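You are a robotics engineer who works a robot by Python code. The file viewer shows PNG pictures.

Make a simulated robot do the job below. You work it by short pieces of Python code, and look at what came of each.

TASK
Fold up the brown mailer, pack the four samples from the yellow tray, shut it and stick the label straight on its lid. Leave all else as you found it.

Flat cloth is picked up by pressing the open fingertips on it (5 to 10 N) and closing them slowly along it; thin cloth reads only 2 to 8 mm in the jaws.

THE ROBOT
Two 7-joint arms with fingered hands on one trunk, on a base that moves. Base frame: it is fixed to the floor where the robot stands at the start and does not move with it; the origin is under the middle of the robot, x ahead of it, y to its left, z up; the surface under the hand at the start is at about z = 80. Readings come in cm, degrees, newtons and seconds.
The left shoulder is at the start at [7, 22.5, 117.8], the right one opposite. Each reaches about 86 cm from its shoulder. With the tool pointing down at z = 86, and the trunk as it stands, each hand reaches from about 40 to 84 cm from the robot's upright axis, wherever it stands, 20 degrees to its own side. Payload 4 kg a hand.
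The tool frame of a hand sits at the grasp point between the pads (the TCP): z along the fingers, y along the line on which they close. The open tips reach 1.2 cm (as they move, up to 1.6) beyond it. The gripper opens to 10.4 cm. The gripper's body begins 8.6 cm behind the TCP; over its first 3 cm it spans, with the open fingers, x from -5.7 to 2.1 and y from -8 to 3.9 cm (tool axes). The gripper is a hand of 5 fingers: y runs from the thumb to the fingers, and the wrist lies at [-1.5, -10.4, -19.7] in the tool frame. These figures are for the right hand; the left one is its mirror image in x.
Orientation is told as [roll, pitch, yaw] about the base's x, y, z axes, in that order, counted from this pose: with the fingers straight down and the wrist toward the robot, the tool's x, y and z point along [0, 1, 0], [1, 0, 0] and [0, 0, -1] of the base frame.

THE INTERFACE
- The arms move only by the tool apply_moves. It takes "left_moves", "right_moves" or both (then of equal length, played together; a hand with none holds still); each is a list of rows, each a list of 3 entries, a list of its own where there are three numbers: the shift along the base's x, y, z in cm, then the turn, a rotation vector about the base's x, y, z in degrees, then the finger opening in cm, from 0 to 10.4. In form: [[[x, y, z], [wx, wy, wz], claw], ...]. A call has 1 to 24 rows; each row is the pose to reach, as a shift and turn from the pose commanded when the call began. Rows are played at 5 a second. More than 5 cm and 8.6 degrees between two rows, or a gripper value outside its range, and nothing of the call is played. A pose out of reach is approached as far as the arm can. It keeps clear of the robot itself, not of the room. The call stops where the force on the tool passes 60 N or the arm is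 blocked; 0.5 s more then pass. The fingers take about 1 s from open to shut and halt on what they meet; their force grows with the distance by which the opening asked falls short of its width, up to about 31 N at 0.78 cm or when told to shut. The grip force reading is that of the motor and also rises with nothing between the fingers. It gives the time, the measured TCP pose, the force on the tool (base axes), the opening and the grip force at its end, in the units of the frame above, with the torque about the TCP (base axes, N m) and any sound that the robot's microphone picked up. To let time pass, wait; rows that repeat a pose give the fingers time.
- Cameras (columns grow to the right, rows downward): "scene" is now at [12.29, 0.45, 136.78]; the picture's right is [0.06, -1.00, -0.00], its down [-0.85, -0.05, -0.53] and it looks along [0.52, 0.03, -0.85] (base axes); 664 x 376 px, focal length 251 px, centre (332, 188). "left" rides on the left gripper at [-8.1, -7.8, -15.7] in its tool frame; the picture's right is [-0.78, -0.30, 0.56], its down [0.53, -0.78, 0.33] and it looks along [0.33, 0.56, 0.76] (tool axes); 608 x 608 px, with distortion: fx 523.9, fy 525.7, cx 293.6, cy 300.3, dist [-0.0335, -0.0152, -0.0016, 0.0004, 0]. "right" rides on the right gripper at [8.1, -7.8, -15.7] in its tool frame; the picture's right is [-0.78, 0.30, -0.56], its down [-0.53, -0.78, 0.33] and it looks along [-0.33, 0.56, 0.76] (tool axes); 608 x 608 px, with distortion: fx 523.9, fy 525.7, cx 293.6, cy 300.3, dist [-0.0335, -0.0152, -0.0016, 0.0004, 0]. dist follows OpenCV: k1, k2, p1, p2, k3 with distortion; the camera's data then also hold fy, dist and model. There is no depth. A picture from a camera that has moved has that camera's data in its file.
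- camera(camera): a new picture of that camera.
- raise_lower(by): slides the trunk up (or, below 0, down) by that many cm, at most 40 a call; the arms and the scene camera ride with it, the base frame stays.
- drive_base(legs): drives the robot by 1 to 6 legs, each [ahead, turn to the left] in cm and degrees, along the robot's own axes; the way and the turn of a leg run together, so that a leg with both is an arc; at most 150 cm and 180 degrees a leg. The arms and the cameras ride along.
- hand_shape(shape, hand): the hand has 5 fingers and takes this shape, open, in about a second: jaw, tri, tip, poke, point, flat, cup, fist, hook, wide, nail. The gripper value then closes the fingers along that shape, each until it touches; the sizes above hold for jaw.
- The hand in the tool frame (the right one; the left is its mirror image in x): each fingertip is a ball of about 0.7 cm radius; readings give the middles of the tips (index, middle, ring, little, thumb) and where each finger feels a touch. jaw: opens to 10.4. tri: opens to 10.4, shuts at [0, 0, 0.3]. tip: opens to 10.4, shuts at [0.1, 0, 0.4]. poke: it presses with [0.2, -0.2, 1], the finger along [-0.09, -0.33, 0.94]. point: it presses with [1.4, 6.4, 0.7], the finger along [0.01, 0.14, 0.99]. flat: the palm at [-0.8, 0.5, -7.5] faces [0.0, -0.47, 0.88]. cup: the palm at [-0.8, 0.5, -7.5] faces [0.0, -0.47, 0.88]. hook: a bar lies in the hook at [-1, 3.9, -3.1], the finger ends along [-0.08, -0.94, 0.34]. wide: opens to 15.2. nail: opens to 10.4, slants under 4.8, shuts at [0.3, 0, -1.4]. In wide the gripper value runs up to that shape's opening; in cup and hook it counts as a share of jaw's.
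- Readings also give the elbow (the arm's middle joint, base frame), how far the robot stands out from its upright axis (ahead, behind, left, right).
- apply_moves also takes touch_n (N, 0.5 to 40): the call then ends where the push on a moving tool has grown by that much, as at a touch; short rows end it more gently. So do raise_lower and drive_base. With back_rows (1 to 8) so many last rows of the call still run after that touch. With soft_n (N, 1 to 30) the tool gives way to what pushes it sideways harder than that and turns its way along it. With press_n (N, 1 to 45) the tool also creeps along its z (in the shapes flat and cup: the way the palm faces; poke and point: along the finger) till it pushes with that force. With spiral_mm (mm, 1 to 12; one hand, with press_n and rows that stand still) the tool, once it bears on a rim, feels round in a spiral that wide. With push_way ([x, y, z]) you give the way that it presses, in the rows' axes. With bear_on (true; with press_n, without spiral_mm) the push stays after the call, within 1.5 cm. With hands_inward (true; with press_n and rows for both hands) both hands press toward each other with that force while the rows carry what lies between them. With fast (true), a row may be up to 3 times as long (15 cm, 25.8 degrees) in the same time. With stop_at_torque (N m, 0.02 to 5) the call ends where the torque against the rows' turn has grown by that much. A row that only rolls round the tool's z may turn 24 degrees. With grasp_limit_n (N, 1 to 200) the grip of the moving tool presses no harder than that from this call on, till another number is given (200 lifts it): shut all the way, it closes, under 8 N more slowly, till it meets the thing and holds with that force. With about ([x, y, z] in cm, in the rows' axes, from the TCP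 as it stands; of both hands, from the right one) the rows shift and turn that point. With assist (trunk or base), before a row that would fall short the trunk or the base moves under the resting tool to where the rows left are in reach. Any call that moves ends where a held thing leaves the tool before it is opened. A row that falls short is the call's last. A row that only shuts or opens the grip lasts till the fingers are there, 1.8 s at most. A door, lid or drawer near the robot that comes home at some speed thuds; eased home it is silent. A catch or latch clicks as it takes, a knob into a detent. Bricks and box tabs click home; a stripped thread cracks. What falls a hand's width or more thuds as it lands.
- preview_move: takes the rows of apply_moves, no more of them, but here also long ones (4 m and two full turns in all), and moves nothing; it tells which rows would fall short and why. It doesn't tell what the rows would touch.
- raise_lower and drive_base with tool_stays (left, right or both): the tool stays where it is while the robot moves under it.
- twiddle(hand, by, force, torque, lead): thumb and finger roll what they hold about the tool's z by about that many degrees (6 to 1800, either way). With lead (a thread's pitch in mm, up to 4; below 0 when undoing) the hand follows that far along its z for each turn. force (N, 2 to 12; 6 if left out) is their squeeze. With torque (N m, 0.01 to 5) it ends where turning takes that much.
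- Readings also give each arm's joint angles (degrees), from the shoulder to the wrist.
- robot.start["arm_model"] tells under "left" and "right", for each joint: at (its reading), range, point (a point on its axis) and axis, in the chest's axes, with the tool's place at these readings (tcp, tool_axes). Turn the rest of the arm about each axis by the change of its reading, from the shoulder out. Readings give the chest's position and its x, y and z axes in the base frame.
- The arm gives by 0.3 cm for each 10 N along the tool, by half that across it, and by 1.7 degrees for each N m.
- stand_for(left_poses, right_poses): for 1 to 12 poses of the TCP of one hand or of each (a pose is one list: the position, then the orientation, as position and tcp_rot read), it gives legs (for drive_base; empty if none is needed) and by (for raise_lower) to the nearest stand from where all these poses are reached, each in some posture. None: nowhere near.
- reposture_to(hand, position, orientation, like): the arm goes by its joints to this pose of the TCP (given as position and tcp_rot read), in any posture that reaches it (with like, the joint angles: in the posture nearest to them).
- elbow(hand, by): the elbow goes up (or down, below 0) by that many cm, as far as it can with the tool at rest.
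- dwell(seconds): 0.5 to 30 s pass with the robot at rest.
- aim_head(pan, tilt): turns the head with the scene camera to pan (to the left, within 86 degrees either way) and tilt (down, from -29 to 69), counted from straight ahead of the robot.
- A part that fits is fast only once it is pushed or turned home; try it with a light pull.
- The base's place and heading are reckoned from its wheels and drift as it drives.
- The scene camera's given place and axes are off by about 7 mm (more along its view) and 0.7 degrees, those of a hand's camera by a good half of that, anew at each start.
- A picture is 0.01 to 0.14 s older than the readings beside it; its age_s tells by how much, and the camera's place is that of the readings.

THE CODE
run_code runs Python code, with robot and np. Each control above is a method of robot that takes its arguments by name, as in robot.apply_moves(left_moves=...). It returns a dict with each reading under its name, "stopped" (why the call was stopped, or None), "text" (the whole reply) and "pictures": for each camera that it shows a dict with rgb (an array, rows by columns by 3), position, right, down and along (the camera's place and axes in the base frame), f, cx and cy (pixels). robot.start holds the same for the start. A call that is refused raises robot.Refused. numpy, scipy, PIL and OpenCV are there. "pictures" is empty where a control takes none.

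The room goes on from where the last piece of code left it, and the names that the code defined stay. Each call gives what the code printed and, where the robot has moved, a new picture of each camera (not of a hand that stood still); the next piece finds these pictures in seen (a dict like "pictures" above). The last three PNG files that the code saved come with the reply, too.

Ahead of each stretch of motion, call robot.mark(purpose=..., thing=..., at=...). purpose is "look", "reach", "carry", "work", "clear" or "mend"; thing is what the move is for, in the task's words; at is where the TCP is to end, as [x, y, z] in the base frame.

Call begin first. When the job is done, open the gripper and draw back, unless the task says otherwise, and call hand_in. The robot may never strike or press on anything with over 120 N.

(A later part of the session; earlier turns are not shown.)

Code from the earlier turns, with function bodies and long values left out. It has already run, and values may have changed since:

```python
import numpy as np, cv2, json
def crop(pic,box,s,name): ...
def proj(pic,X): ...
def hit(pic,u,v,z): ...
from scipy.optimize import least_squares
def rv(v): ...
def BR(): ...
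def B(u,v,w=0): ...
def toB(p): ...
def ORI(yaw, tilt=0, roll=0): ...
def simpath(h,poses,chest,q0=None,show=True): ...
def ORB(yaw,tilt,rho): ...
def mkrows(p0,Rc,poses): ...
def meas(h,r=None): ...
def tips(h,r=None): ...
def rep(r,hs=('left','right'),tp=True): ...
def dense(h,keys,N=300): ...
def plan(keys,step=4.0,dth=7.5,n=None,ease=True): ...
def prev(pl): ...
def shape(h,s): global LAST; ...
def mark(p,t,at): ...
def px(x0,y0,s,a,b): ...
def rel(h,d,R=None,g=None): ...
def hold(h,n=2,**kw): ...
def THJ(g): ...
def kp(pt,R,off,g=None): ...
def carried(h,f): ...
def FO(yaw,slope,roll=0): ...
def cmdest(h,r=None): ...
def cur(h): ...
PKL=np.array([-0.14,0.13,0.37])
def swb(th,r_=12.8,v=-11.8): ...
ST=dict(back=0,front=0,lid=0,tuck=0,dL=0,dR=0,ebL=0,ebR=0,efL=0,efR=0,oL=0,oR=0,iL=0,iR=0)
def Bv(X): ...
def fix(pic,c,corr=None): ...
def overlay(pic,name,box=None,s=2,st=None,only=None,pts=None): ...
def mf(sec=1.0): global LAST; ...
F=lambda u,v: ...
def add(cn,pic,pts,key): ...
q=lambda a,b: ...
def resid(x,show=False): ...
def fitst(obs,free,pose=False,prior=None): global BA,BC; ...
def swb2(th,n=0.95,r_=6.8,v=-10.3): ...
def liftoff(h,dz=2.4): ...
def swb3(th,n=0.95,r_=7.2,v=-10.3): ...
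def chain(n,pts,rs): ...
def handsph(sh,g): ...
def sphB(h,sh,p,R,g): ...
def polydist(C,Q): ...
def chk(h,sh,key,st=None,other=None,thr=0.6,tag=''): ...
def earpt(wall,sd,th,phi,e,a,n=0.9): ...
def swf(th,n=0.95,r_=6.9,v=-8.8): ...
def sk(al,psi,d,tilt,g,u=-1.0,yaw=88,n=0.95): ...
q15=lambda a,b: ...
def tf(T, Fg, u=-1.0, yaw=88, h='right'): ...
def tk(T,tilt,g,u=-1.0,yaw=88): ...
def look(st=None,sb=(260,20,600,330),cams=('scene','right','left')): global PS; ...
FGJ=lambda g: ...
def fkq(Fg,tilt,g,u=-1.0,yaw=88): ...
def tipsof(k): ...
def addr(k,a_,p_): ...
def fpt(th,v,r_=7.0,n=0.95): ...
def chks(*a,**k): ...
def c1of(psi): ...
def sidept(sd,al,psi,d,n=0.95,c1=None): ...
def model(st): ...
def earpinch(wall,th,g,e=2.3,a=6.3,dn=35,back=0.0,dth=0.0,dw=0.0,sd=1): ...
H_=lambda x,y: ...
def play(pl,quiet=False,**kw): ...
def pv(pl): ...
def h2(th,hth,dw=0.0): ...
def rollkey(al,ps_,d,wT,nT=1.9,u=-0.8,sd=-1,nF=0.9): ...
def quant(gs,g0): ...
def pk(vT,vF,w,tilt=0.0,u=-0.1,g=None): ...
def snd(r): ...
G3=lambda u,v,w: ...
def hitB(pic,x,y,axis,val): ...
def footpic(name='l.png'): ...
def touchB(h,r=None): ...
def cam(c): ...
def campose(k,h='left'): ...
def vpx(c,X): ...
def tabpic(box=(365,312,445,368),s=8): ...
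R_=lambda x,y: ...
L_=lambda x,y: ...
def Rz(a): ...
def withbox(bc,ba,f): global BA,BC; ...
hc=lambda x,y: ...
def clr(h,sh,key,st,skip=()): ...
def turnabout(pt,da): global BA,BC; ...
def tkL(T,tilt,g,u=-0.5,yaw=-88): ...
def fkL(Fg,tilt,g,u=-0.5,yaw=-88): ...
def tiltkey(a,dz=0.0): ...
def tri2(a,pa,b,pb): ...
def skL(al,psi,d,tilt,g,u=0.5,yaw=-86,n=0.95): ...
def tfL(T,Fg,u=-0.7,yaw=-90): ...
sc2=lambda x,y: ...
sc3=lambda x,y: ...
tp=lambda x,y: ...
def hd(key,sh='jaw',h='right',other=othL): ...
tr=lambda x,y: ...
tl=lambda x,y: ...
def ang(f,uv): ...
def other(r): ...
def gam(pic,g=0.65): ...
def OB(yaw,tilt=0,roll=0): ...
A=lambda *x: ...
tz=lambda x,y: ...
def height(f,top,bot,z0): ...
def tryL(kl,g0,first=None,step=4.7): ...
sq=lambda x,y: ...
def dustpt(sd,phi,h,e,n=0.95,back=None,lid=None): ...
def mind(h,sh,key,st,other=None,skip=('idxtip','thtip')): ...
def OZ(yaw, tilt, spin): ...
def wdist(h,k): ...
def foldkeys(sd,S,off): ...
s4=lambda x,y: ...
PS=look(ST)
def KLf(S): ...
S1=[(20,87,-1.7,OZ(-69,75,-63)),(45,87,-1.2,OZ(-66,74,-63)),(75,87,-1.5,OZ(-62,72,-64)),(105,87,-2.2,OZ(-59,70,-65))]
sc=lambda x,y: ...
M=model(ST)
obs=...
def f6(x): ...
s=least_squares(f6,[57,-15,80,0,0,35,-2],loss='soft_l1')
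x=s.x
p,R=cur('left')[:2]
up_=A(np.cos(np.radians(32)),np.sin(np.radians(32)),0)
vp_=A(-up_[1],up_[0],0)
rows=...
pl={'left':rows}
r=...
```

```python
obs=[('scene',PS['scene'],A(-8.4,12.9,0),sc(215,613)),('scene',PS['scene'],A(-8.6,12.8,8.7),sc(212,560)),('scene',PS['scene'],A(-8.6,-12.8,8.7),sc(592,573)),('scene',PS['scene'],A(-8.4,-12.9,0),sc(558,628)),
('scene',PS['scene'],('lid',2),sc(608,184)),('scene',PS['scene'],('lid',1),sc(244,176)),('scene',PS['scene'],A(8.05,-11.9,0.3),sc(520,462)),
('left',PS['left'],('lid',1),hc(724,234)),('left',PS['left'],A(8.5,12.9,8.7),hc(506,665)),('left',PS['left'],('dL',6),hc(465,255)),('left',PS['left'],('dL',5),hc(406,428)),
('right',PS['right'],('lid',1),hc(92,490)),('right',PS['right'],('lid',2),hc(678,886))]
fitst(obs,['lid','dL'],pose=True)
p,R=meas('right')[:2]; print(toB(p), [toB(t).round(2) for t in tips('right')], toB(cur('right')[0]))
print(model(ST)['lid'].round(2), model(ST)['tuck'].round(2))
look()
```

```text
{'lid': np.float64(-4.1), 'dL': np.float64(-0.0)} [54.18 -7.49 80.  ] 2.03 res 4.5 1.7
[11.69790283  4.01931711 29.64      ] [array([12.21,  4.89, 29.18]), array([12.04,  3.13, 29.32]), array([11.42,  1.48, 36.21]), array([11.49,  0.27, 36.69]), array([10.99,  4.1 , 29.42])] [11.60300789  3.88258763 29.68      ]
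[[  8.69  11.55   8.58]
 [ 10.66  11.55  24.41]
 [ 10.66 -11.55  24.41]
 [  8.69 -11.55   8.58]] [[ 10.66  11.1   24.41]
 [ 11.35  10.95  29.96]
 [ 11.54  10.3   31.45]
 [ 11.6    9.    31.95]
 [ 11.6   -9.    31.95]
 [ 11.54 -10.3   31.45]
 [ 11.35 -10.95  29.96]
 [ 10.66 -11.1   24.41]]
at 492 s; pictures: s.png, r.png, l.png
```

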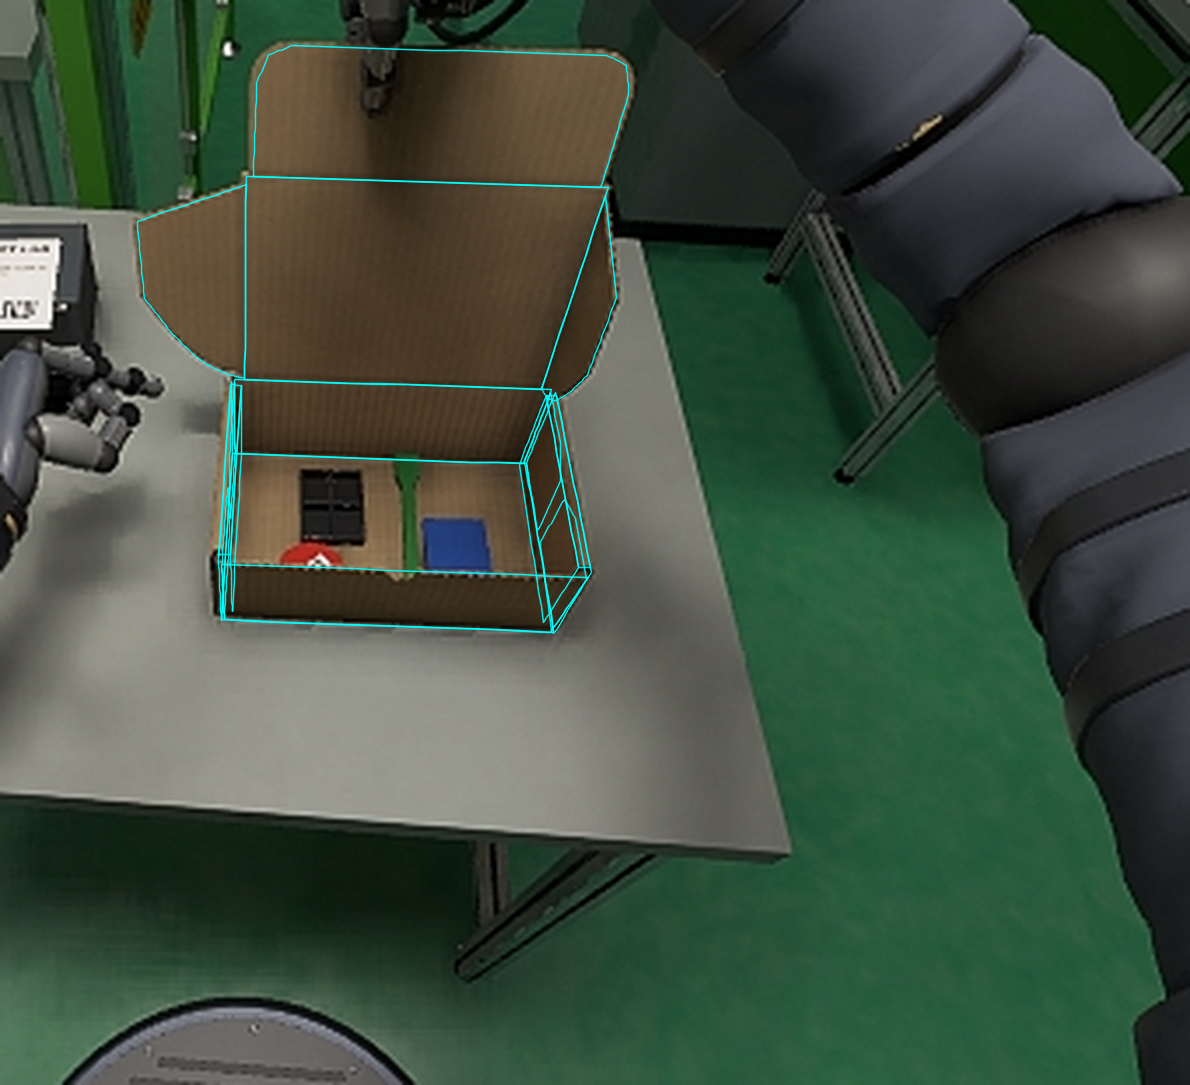

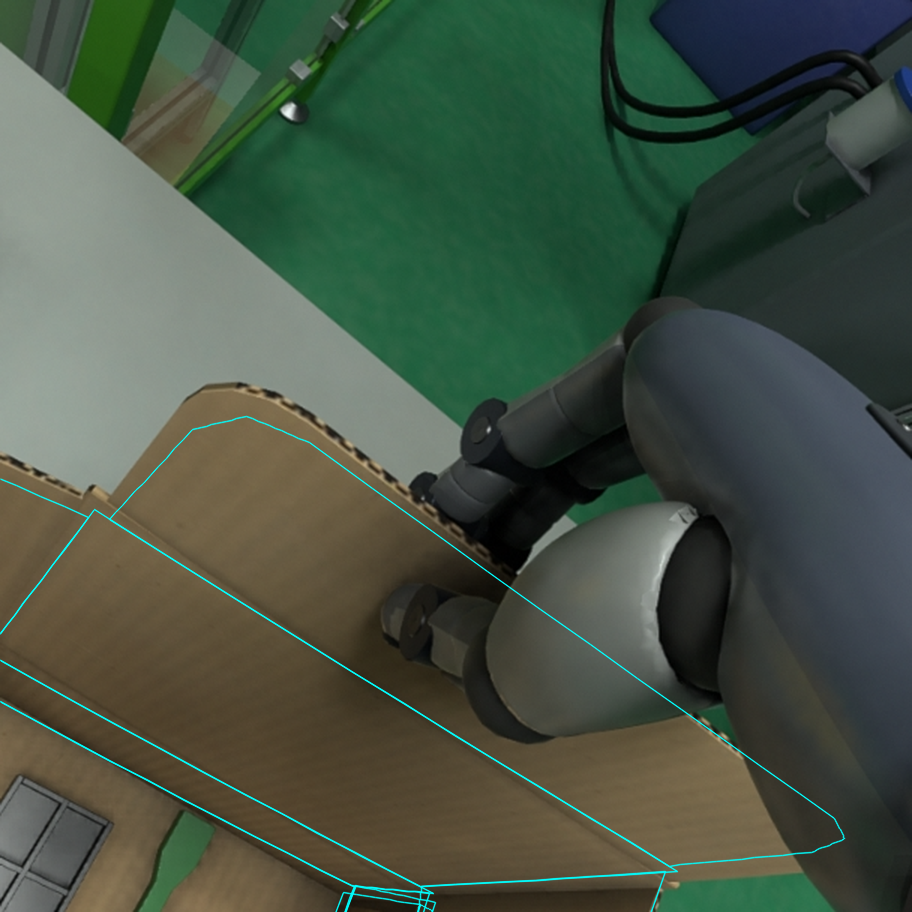

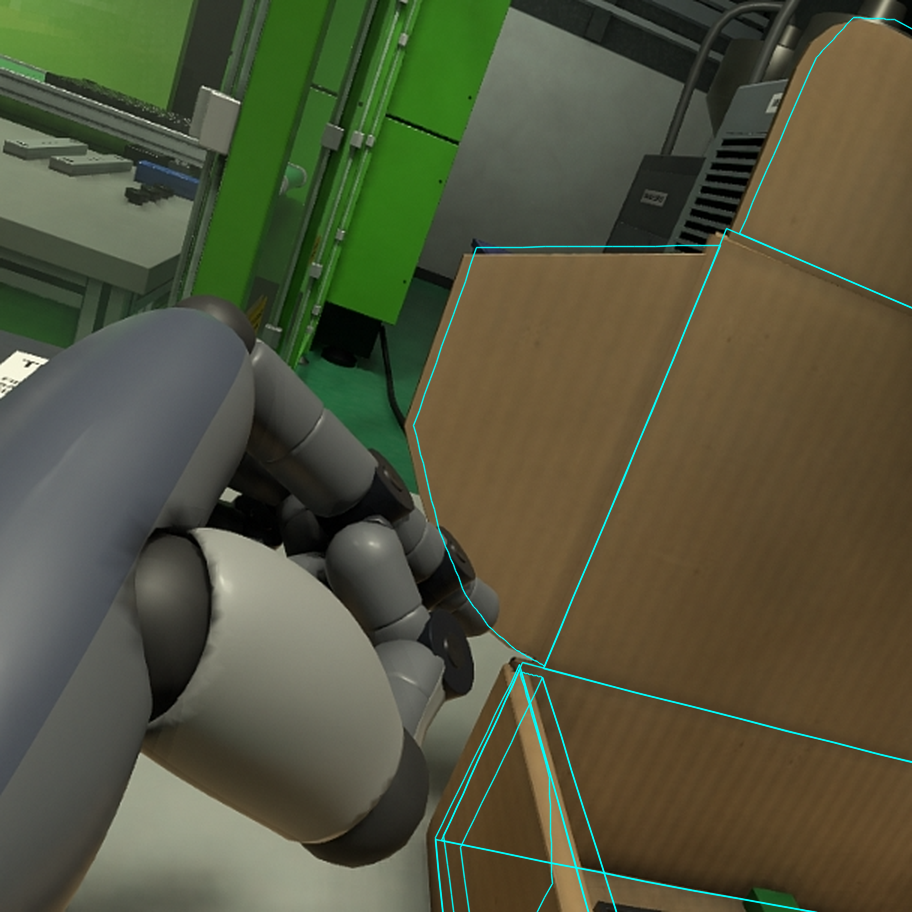

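```python
def Kpt(lidabs,back=87):
    b=np.radians(back); t=np.radians(lidabs)
    return A(8.25+8.35*np.cos(b)+15.95*np.cos(t),0,0.24+8.35*np.sin(b)+15.95*np.sin(t))
def tuckpt(lidabs,tau,a,v,n=0.0,back=87):
    t=np.radians(lidabs+tau); K=Kpt(lidabs,back)
    return B(*(K+A(np.cos(t),0,np.sin(t))*a+A(np.sin(t),0,-np.cos(t))*n+A(0,v,0)))
OFF=[0,-0.1,0.33]
p,R=cur('right')[:2]; print(toB(p+R@A(*OFF)), toB(tuckpt(82.5,0,4.95,3.9)))
T1=[(83.5,14,16),(85,30,30),(86,50,45),(87,72,62)]
kr=[kp(tuckpt(la,ta,4.95,3.9),ORI(0,ti),OFF,0.0) for la,ta,ti in T1]
pl=plan({'right':kr},step=1.0,dth=6,ease=False)
lk=('poke',)+tuple(cur('left')[:2])+(0.0,)
for k in pl['right']: print(toB(k[0]).round(2),round(wdist('right',k),1),hd(k,'tri','right',lk))
kend=kp(tuckpt(87,100,4.95,3.9),ORI(0,85),OFF,0.0); print(wdist('right',kend),hd(kend,'tri','right',lk),mind('right','tri',kend,{'lid':0,'tuck':100},skip=('idxtip','thtip','midtip')))
pv({'right':pl['right']+[kp(tuckpt(87,86,4.95,3.9),ORI(0,74),OFF,0.0),kend]})
```

```text
[11.50266351  3.87574444 29.35017554] [11.41500265  3.9        29.29975422]
[11.06  3.89 29.68] 49.9 (20.6, 'thtip', 'idxtip')
[10.45  3.9  29.68] 47.5 (20.4, 'thtip', 'idxtip')
[ 9.78  3.9  29.68] 45.2 (20.1, 'thtip', 'idxtip')
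[ 9.01  3.9  29.58] 42.9 (18.7, 'cam', 'cam')
[ 8.19  3.9  29.37] 40.7 (16.5, 'cam', 'cam')
[ 7.44  3.9  29.11] 38.9 (14.5, 'cam', 'cam')
[ 6.71  3.9  28.7 ] 37.4 (12.4, 'cam', 'cam')
[ 6.08  3.9  28.24] 36.3 (10.5, 'cam', 'cam')
[ 5.54  3.9  27.73] 35.8 (8.8, 'cam', 'cam')
[ 5.06  3.9  27.16] 35.7 (7.4, 'cam', 'cam')
[ 4.66  3.9  26.52] 36.1 (6.5, 'cam', 'cam')
42.3493230036607 (8.4, 'cam', 'cam') (-0.27, 'tuck/th')
13 rows; every row is in reach
at 492 s; pictures: scene
```

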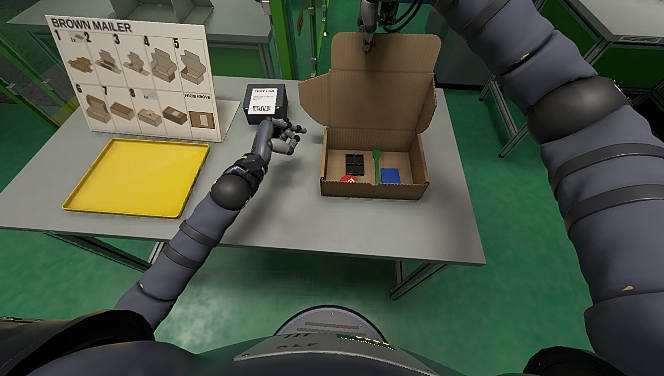

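```python
T1=[(83.5,14,16),(85,30,30),(86,50,46),(87,72,65)]
kr=[kp(tuckpt(la,ta,4.95,3.9),ORI(0,ti),OFF,0.0) for la,ta,ti in T1]
pl=plan({'right':kr},step=1.0,dth=6,ease=False)
mark('work','tuck flap of the mailer lid',kr[-1][0])
r=play(pl,quiet=True); other(r)
print([l for l in r['text'].split('\n') if l.startswith('right') and ('force' in l or 'touch' in l or 'torque' in l or 'tips' in l or 'joint' in l)])
look({'lid':0,'tuck':72})
```

```text
OTHER: []
['right_ft_force: [-2.1, -0.8, 8.1]', 'right_ft_torque: [-0.1, -0.01, -0.11]', 'right_gripper_force: 25.1', 'right_fingertips: [[1.33, 0.65, 0.4], [-0.68, 0.27, 0.11], [-2.51, -0.4, -6.62], [-3.71, -0.47, -7.06], [0.78, -0.75, 0.19]]', 'right_touch: [[1.36, 0.18, 0.31], [-0.74, -0.08, 0.15], -, -, [0.72, -0.22, 0.33]]', 'right_joint angles: [60.3, 28.4, -85.0, 117.5, -39.8, -84.5, 87.8]', "right joints allow a turn about the tool's z of: [100.0, -130.0]"]
at 494 s; pictures: scene, right, s.png, r.png, l.png
```

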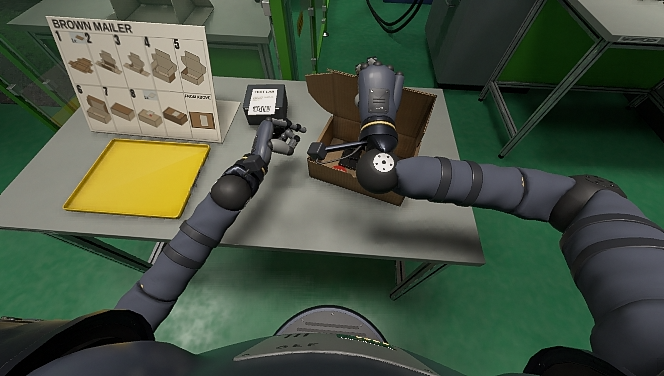

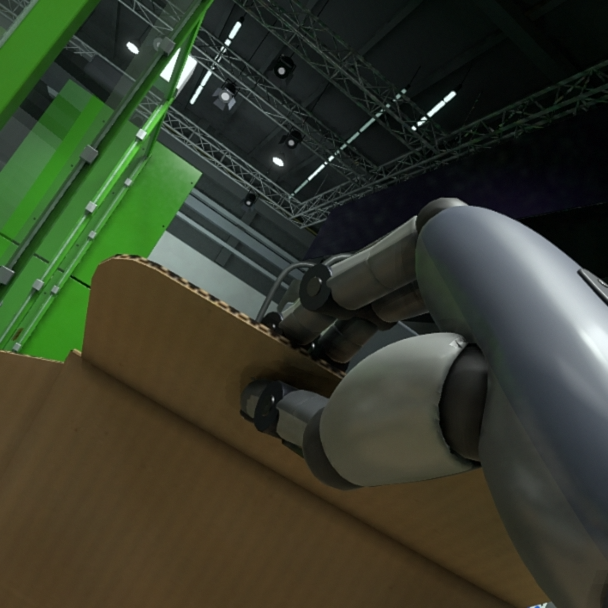

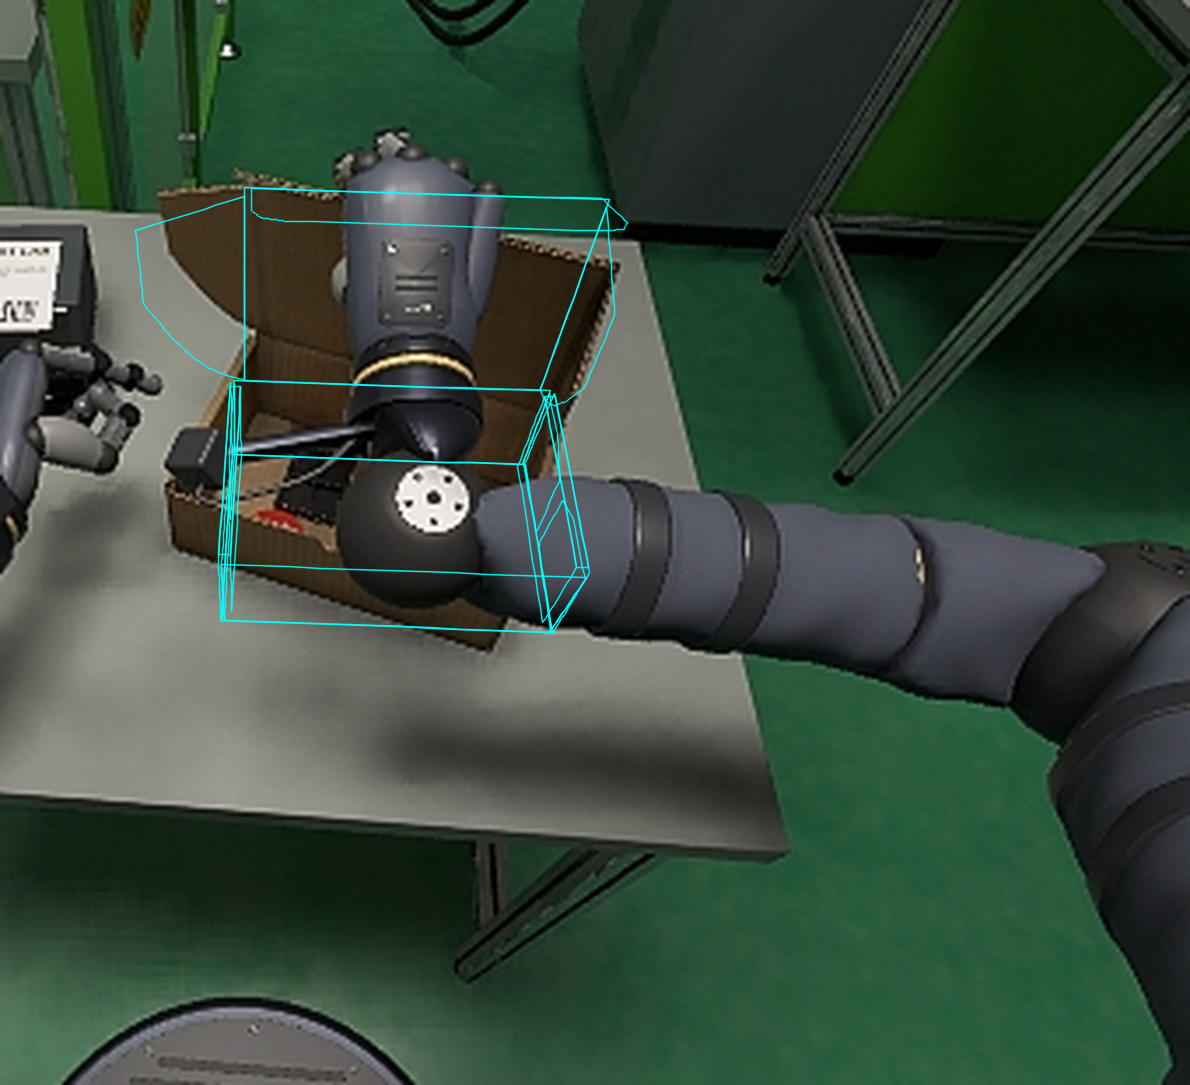

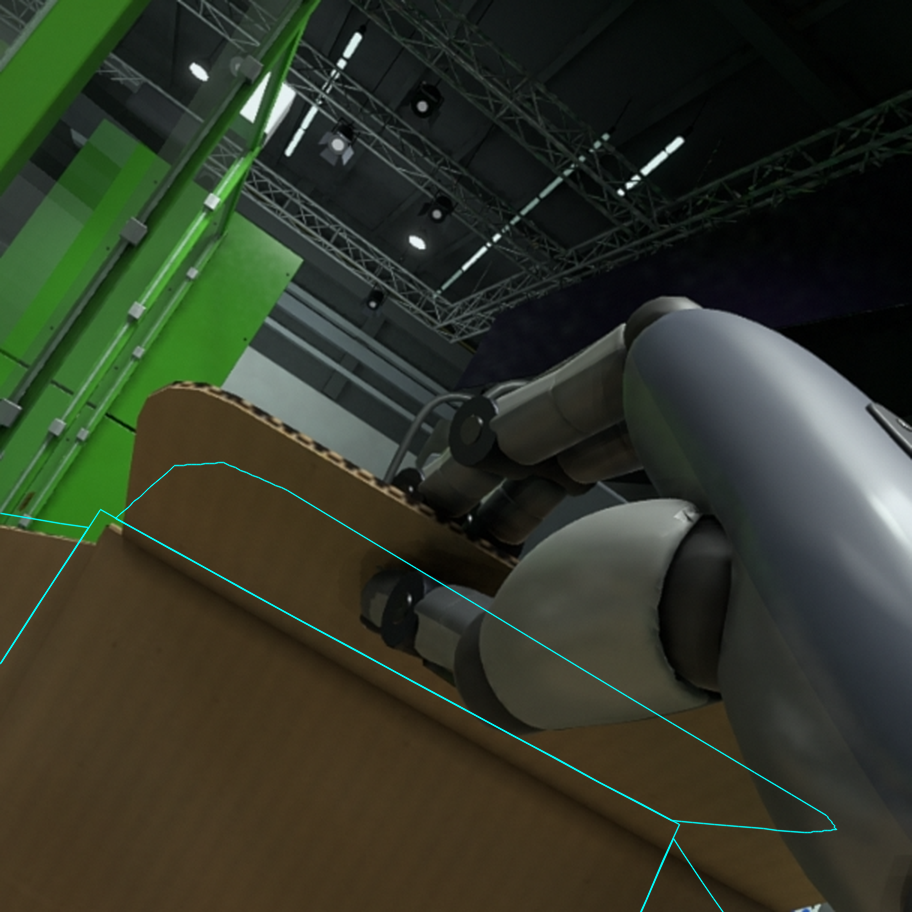

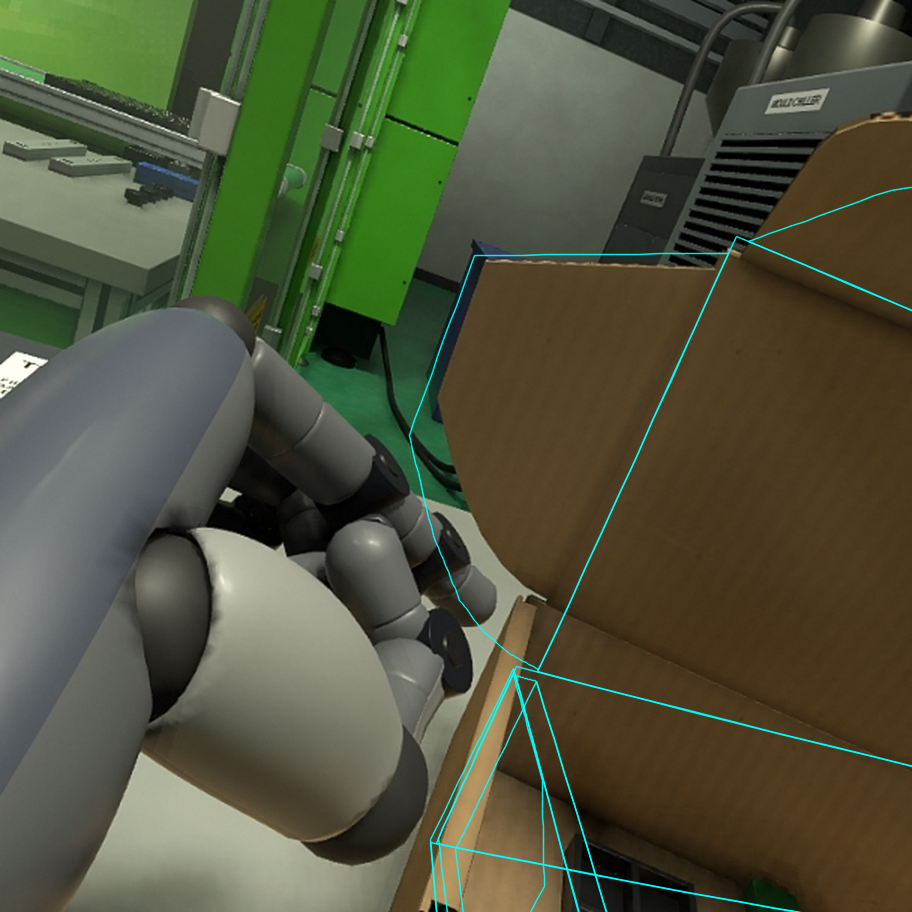

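```python
def fit6(obs,free,x0):
    def f6(x):
        st=dict(ST); st.update(dict(zip(free,x[6:]))); M=model(st); out=[]
        for c,X,uv in obs:
            X=M[X[0]][X[1]] if isinstance(X,tuple) else X
            Xb=x[:3]+rv([0,0,x[5]])@rv([x[3],x[4],0])@X
            pic=fix(PS[c],c); d=(Xb-pic['position'])@pic['along']
            out+=list((proj(pic,Xb)[0]-uv)/np.hypot(0.6,0.15*pic['f']/d))
        return np.array(out)
    s=least_squares(f6,x0,loss='soft_l1'); x=s.x; print(x.round(1),np.abs(s.fun).max().round(1),np.sqrt((s.fun**2).mean()).round(2))
    for X in [A(-8.4,12.9,0),A(8.4,12.9,0),A(8.4,-12.9,0),A(-8.4,-12.9,0)]:
        print((x[:3]+rv([0,0,x[5]])@rv([x[3],x[4],0])@X).round(1),end=' ')
    print(); return x
obs=[('scene',A(-8.4,12.9,0),sc(173,546)),('scene',A(-8.6,12.8,8.7),sc(165,487)),('scene',A(-8.4,-12.9,0),sc(490,652)),('scene',A(8.5,12.6,8.7),sc(250,331)),('scene',A(8.05,11.9,0.3),sc(254,412)),
('scene',('dL',6),sc(159,194)),('scene',('dL',5),sc(170,250)),
('left',('lid',1),hc(730,252)),('left',A(8.5,12.9,8.7),hc(516,598)),('left',('dL',6),hc(485,261)),('left',('dL',5),hc(438,398)),('left',A(8.05,11.9,0.3),hc(497,771)),('left',('tuck',3),hc(872,115)),
('right',('lid',1),hc(108,527)),('right',('tuck',3),hc(195,385))]
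x=fit6(obs,['lid','tuck','back'],[56,-6,80,0,0,-15,5,50,87])
print(mf(0.5)['right_ft_torque'])
```

```text
[ 55.5  -5.8  80.4  -2.3   0.2 -18.1  19.2  47.2  82.5] 5.9 1.99
[51.5  9.  80. ] [67.4  3.8 79.9] [ 59.4 -20.7  80.9] [ 43.5 -15.5  81. ] 
['left_mean force: [0.01, -0.34, 0.29]', 'right_mean force: [-1.36, -0.08, 7.49]', 'right_touch: [[1.47, 0.21, 0.29], [-0.76, -0.18, 0.22], -, -, [0.7, -0.21, 0.27]]']
[-0.03, -0.01, -0.14]
at 495 s; pictures: scene
```

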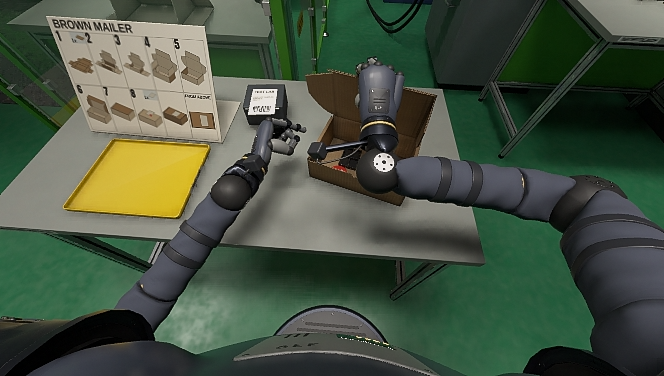

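```python
PS={c:cam(c) for c in ('scene','left','right')}
crop(gam(PS['left']),(250,360,450,608),4,'a.png')
crop(gam(PS['scene']),(290,55,450,215),7,'b.png')
```

```text
at 495 s; pictures: a.png, b.png
```

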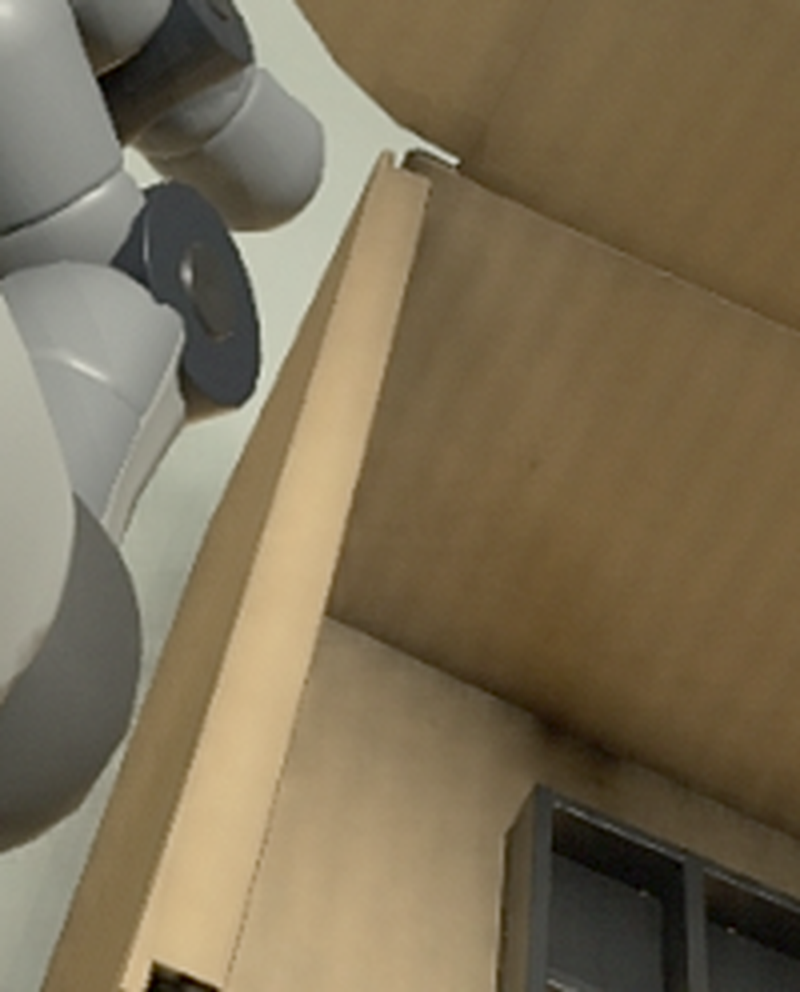

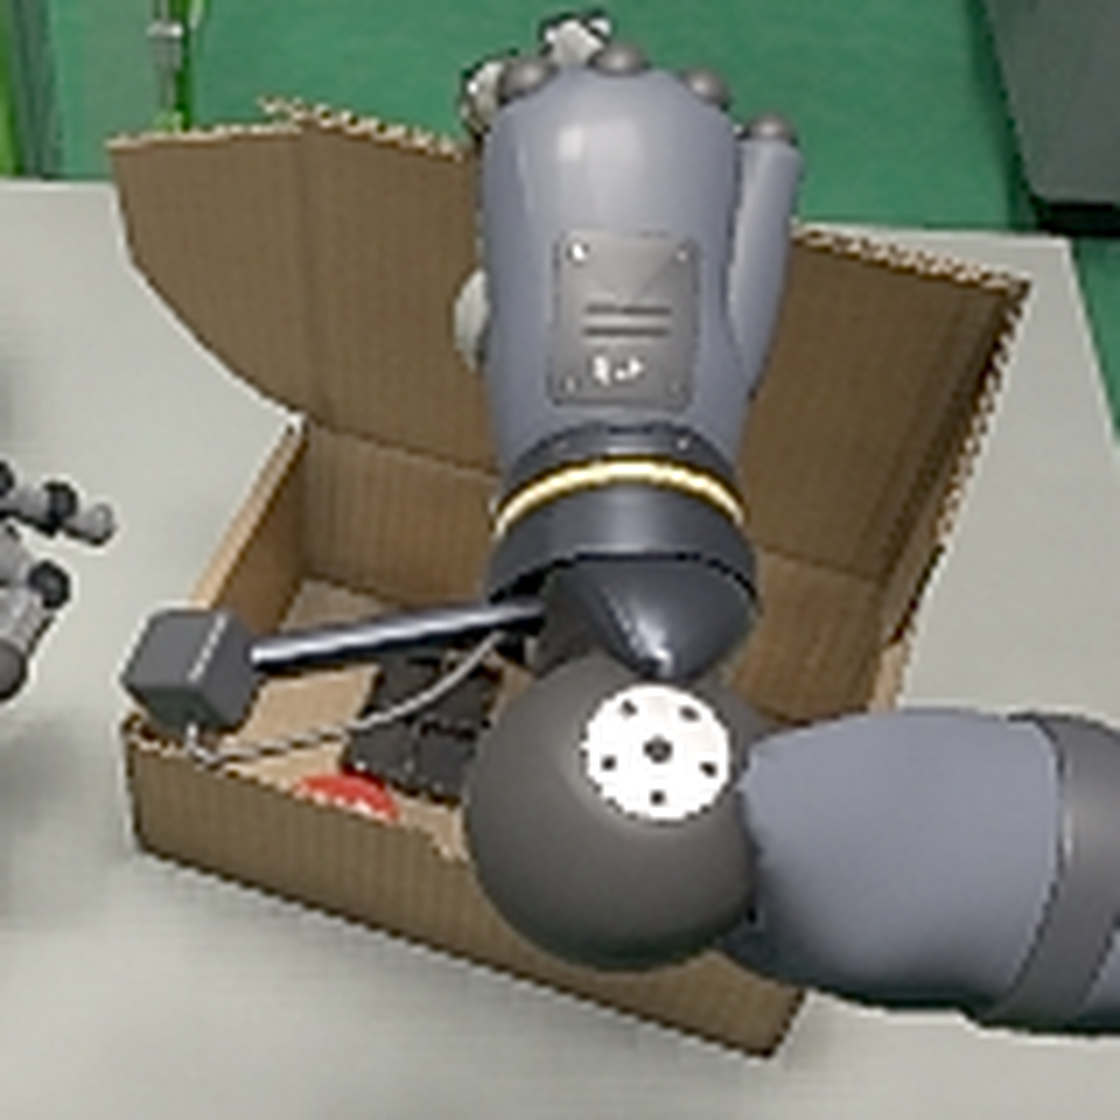

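```python
lc=lambda x,y:(250+x/4,360+y/4); s7=lambda x,y:np.array([290+x/7,55+y/7])
fl=fix(PS['left'],'left')
for z in (88.75,89.3):
    print(z,[hit(fl,*lc(*q),z).round(2) for q in [(380,165),(430,182),(128,965),(226,988)]])
obs=[('scene',A(-8.4,12.7,0),s7(137,848)),('scene',A(-8.65,12.6,8.7),s7(124,735)),('scene',A(-8.4,-12.7,0),s7(768,1058)),('scene',A(8.4,12.6,8.7),s7(296,422)),('scene',A(8.05,11.9,0.3),s7(303,580)),
('scene',('dL',6),s7(107,143)),('scene',('dL',5),s7(128,255)),('scene',('lid',3),s7(885,585)),('scene',('lid',2),s7(1030,285)),
('left',('lid',1),hc(730,252)),('left',A(8.4,12.9,8.75),lc(386,153)),('left',A(7.95,11.95,8.75),lc(430,182)),('left',A(-7.95,11.95,8.75),lc(226,990)),('left',A(-7.95,12.9,8.75),lc(128,965)),('left',('dL',6),hc(485,261)),('left',('dL',5),hc(438,398)),('left',('tuck',3),hc(872,115)),
('right',('lid',1),hc(108,527)),('right',('tuck',3),hc(195,385))]
x=fit6(obs,['lid','tuck','back'],[56,-6,80,0,0,-15,15,50,87])
```

```text
88.75 [array([66.73,  4.51, 88.75]), array([66.66,  3.69, 88.75]), array([51.91,  9.07, 88.75]), array([51.9 ,  8.19, 88.75])]
89.3 [array([65.69,  4.9 , 89.3 ]), array([65.63,  4.11, 89.3 ]), array([51.44,  9.29, 89.3 ]), array([51.43,  8.44, 89.3 ])]
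[ 55.7  -5.7  80.1  -0.8   0.3 -17.5  12.9  46.7  88.2] 9.9 1.92
[51.6  9.1 80. ] [67.6  4.1 79.9] [ 59.8 -20.5  80.2] [ 43.8 -15.5  80.3]
at 495 s; pictures: none, as the robot has not moved
```

```python
BC=A(55.68,-5.55,80); BA=-17.1; ST.update(lid=14,tuck=47,back=87)
print(B(0,12.42,8.75),B(-7.95,12.42,8.75))
UH=-2.5
oL=OB(-82,36)
pc=B(UH,12.42,9.45)
kl=[kp(pc+A(-0.3,1.0,3.2),OB(-72,48,0)@rv([0,0,-18]),PKL,0.0),kp(pc+A(0,0,0.9),oL,PKL,0.0)]
pl=plan({'left':kl})
rk=('tri',)+tuple(meas('right')[:2])+(0.3,)
for k in pl['left']: print(k[0].round(1),round(wdist('left',k),1),mind('left','poke',k,{},other=rk))
pv(pl)
print(toB(meas('right')[0]+meas('right')[1]@A(0.4,-0.1,0.3)), toB(tuckpt(101,47,4.95,4)))
```

```text
[59.33198084  6.32094924 88.75      ] [51.73342637  8.65856983 88.75      ]
[55.4 10.2 94.3] 37.8 (5.5, 'oL/th')
[55.6 10.  94.3] 38.7 (5.42, 'oL/th')
[55.8  9.8 94.2] 39.7 (5.35, 'oL/th')
[55.9  9.6 94. ] 40.8 (5.3, 'oL/th')
[56.   9.4 93.9] 41.9 (5.25, 'sL/idx')
[56.2  9.2 93.7] 43.0 (4.98, 'oL/idx')
[56.3  9.  93.4] 44.1 (4.69, 'oL/idx')
[56.4  8.8 93.2] 45.1 (4.38, 'sL/idx')
[56.6  8.5 92.9] 46.2 (4.05, 'sL/idx')
[56.7  8.3 92.6] 47.4 (3.68, 'oL/idx')
[56.8  8.1 92.1] 48.9 (3.18, 'sL/idx')
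[56.9  7.8 91.5] 50.3 (2.56, 'oL/idx')
[57.   7.5 90.9] 51.7 (1.9, 'oL/idx')
[57.   7.4 90.6] 52.4 (1.57, 'sL/idx')
14 rows; every row is in reach
[ 2.2801243   3.46337782 26.74869147] [ 1.44576368  4.         26.85861055]
at 495 s; pictures: scene
```

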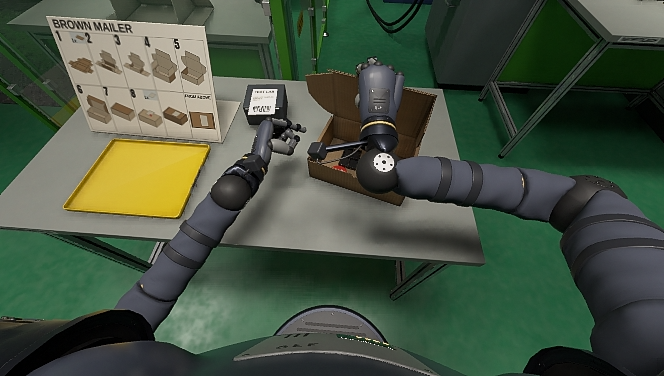

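```python
oL=OB(-78,38)@rv([0,0,-26])
kl=[kp(pc+A(-0.2,0.8,2.8),OB(-70,49,0)@rv([0,0,-40]),PKL,0.0),kp(pc+A(0,0,0.8),oL,PKL,0.0)]
pl=plan({'left':kl})
print([mind('left','poke',k,{},other=rk) for k in pl['left']], hd(pl['left'][-1],'poke','left',rk))
if pv(pl):
    mark('reach','left wall of the mailer, to hold it',kp(pc,oL,PKL)[0])
    r=play(pl,quiet=True); other(r)
    print(toB(tips('left')[0]))
    p,R=cur('left')[:2]
    r=play({'left':[(p+A(0,0,-d),R,0.0) for d in (0.4,0.7,0.9,1.1,1.3,1.5,1.7)]},quiet=True,touch_n=8); other(r)
    print(r['stopped'],toB(tips('left')[0]),touchB('left'),r['left_ft_force'],r['right_ft_force'],r['left_fingertips'][0])
    look()
```

```text
[(5.42, 'oL/th'), (5.18, 'oL/th'), (4.96, 'oL/th'), (4.6, 'sL/idx'), (4.13, 'sL/idx'), (3.63, 'oL/idx'), (3.1, 'oL/idx'), (2.49, 'oL/idx'), (1.82, 'sL/idx'), (1.47, 'sL/idx')] (10.2, 'cam', 'cam')
10 rows; every row is in reach
OTHER: []
[-2.64185046 12.68287927 10.38074299]
OTHER: []
None [-2.77131945 12.58346584  9.18374967] [[-2.13, 12.59, 8.49], None, None, None, None] [-2.7, 0.8, 6.3] [-0.9, -1.0, 5.6] [-0.26, 0.08, 0.27]
at 500 s; pictures: scene, left, s.png, r.png, l.png
```

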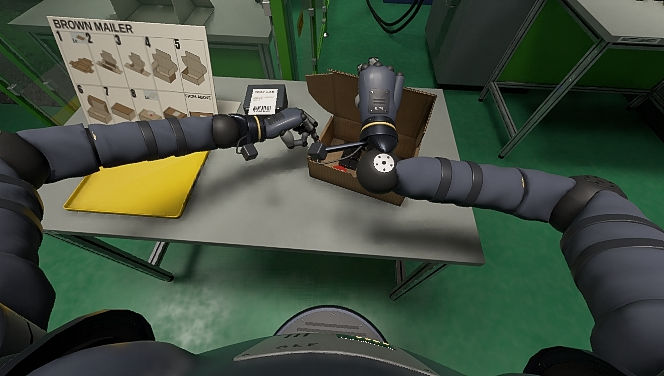

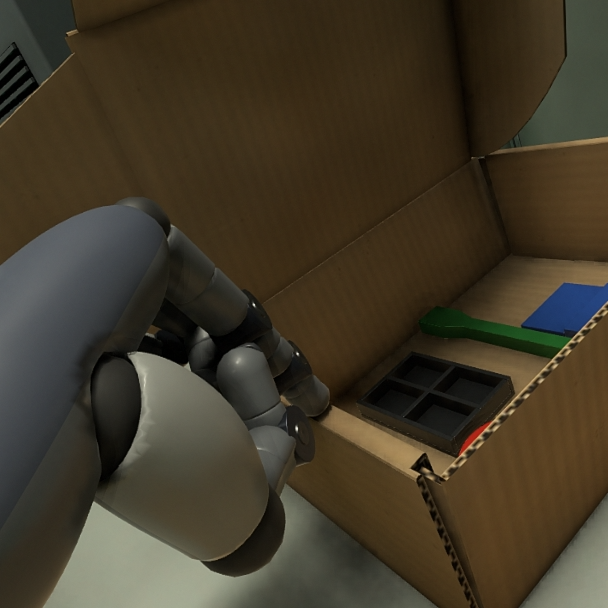

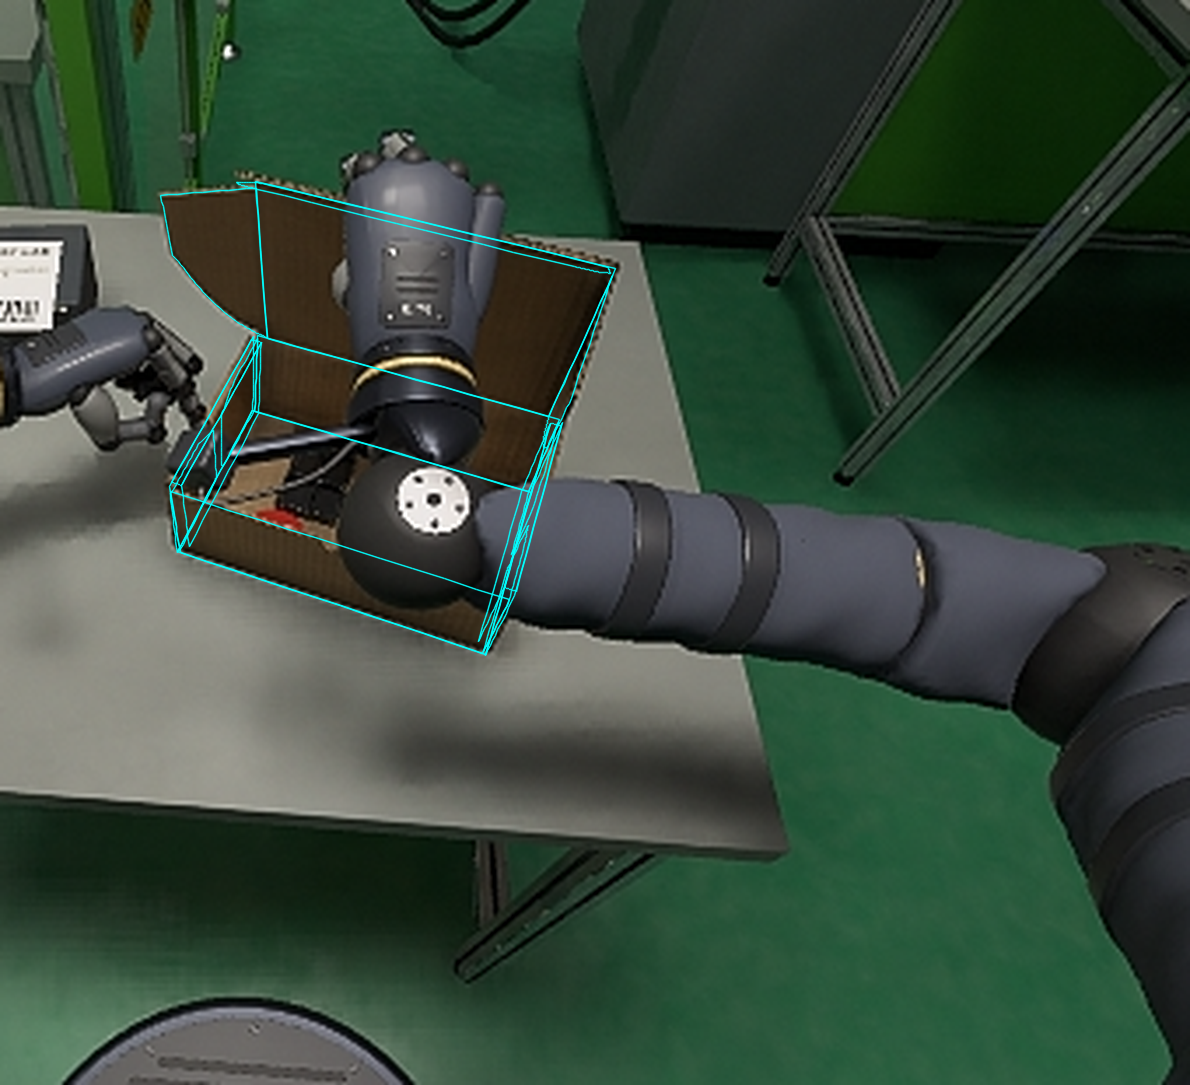

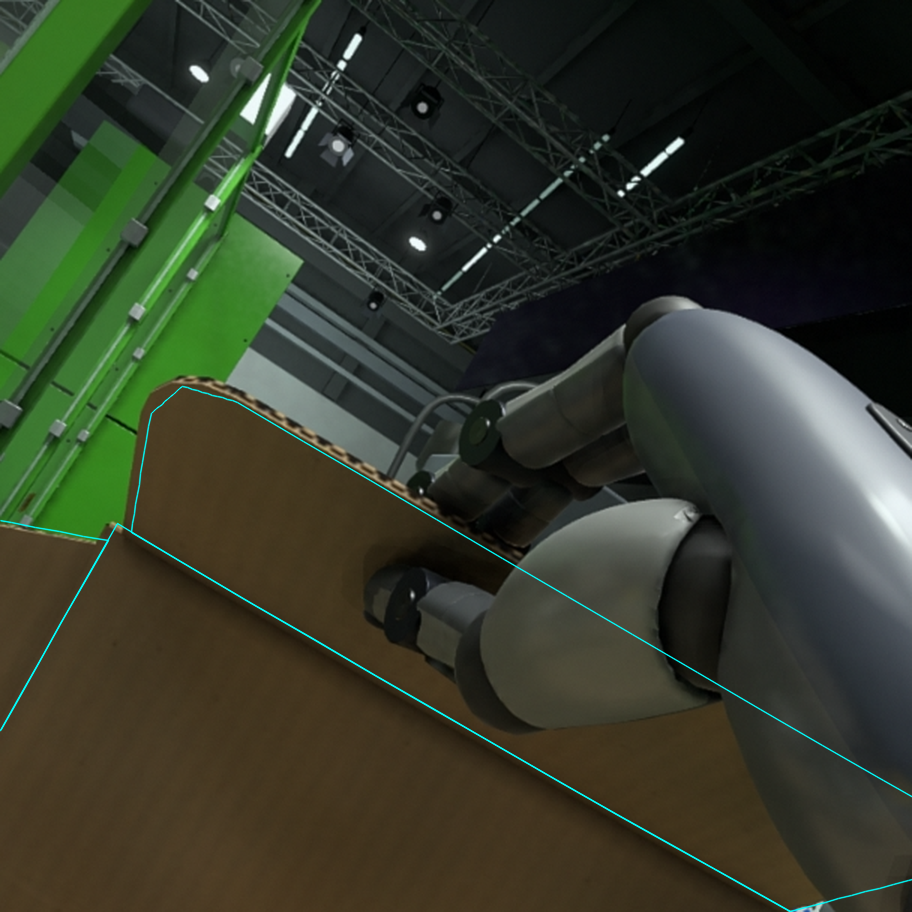

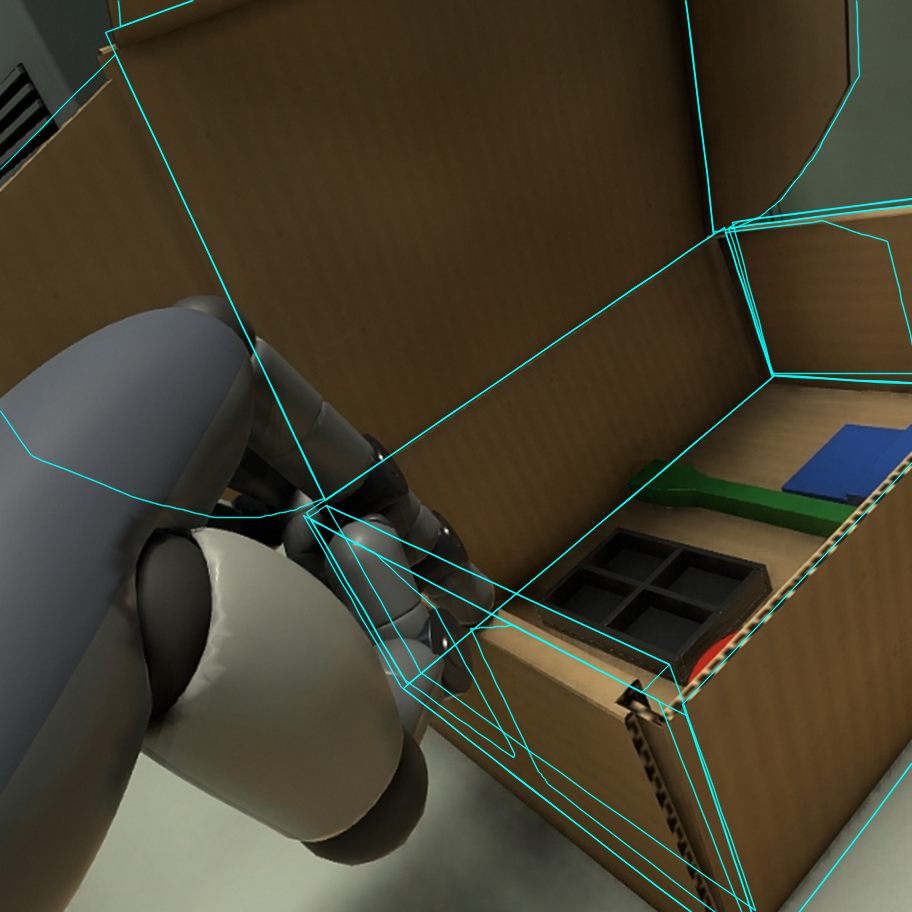

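```python
BC0,BA0=BC.copy(),BA
piv=B(2,-10,0)
def setpose(da):
    global BC,BA
    BC=piv+rv([0,0,da])@(BC0-piv); BA=BA0+da
pL,RL=cur('left')[:2]; pR,RR=cur('right')[:2]
tipL=pL+RL@A(*PKL)
offR=pR+RR@A(*OFF)-tuckpt(99.5,47,4.7,3.8); print(offR.round(2))
L=[];Rr=[]
n=11
for i in range(1,n+1):
    f=i/n; fd=np.clip((i-0.7)/(n-3.2),0,1); da=13*fd
    setpose(da)
    t=piv+rv([0,0,da])@(tipL-piv)+A(0,0,-0.3*min(1,i/1.5))
    L.append(kp(t,RL,PKL,0.0))
    la=99.5-5.5*fd; ta=47+52*f
    ti=65+(92-65)*np.clip((f-0.15)/0.85,0,1)
    Rr.append(kp(tuckpt(la,ta,4.7,3.8)+offR*(1-f),OB(2.03-3.0*f,ti),OFF,0.0))
    print(L[-1][0].round(1),Rr[-1][0].round(1),hd(Rr[-1],'tri','right',('poke',)+L[-1]))
pl={'left':L,'right':Rr}
print(pR.round(2),BC,BA)
ok=pv(pl)
```

```text
[ 0.1  -0.87 -0.62]
[56.9  7.6 88.6] [ 58.4  -3.3 106.3] (10.8, 'cam', 'cam')
[56.3  7.7 88.5] [ 58.1  -3.1 106. ] (10.4, 'cam', 'cam')
[55.6  7.7 88.5] [ 57.7  -2.9 105.8] (9.7, 'cam', 'cam')
[54.9  7.7 88.5] [ 57.4  -2.8 105.6] (9.0, 'cam', 'cam')
[54.3  7.7 88.5] [ 57.1  -2.6 105.3] (8.5, 'cam', 'cam')
[53.6  7.7 88.5] [ 56.8  -2.5 105.1] (8.0, 'cam', 'cam')
[52.9  7.7 88.5] [ 56.6  -2.4 104.8] (7.7, 'cam', 'cam')
[52.3  7.6 88.5] [ 56.3  -2.3 104.5] (7.5, 'cam', 'cam')
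[51.9  7.6 88.5] [ 56.2  -2.2 104.2] (7.5, 'cam', 'cam')
[51.9  7.6 88.5] [ 56.2  -2.1 103.9] (7.7, 'cam', 'cam')
[51.9  7.6 88.5] [ 56.3  -2.  103.5] (7.4, 'cam', 'th')
[ 58.68  -3.43 106.51] [53.37127565 -5.57860808 80.        ] -4.100000000000001
11 rows; every row is in reach
at 500 s; pictures: scene
```

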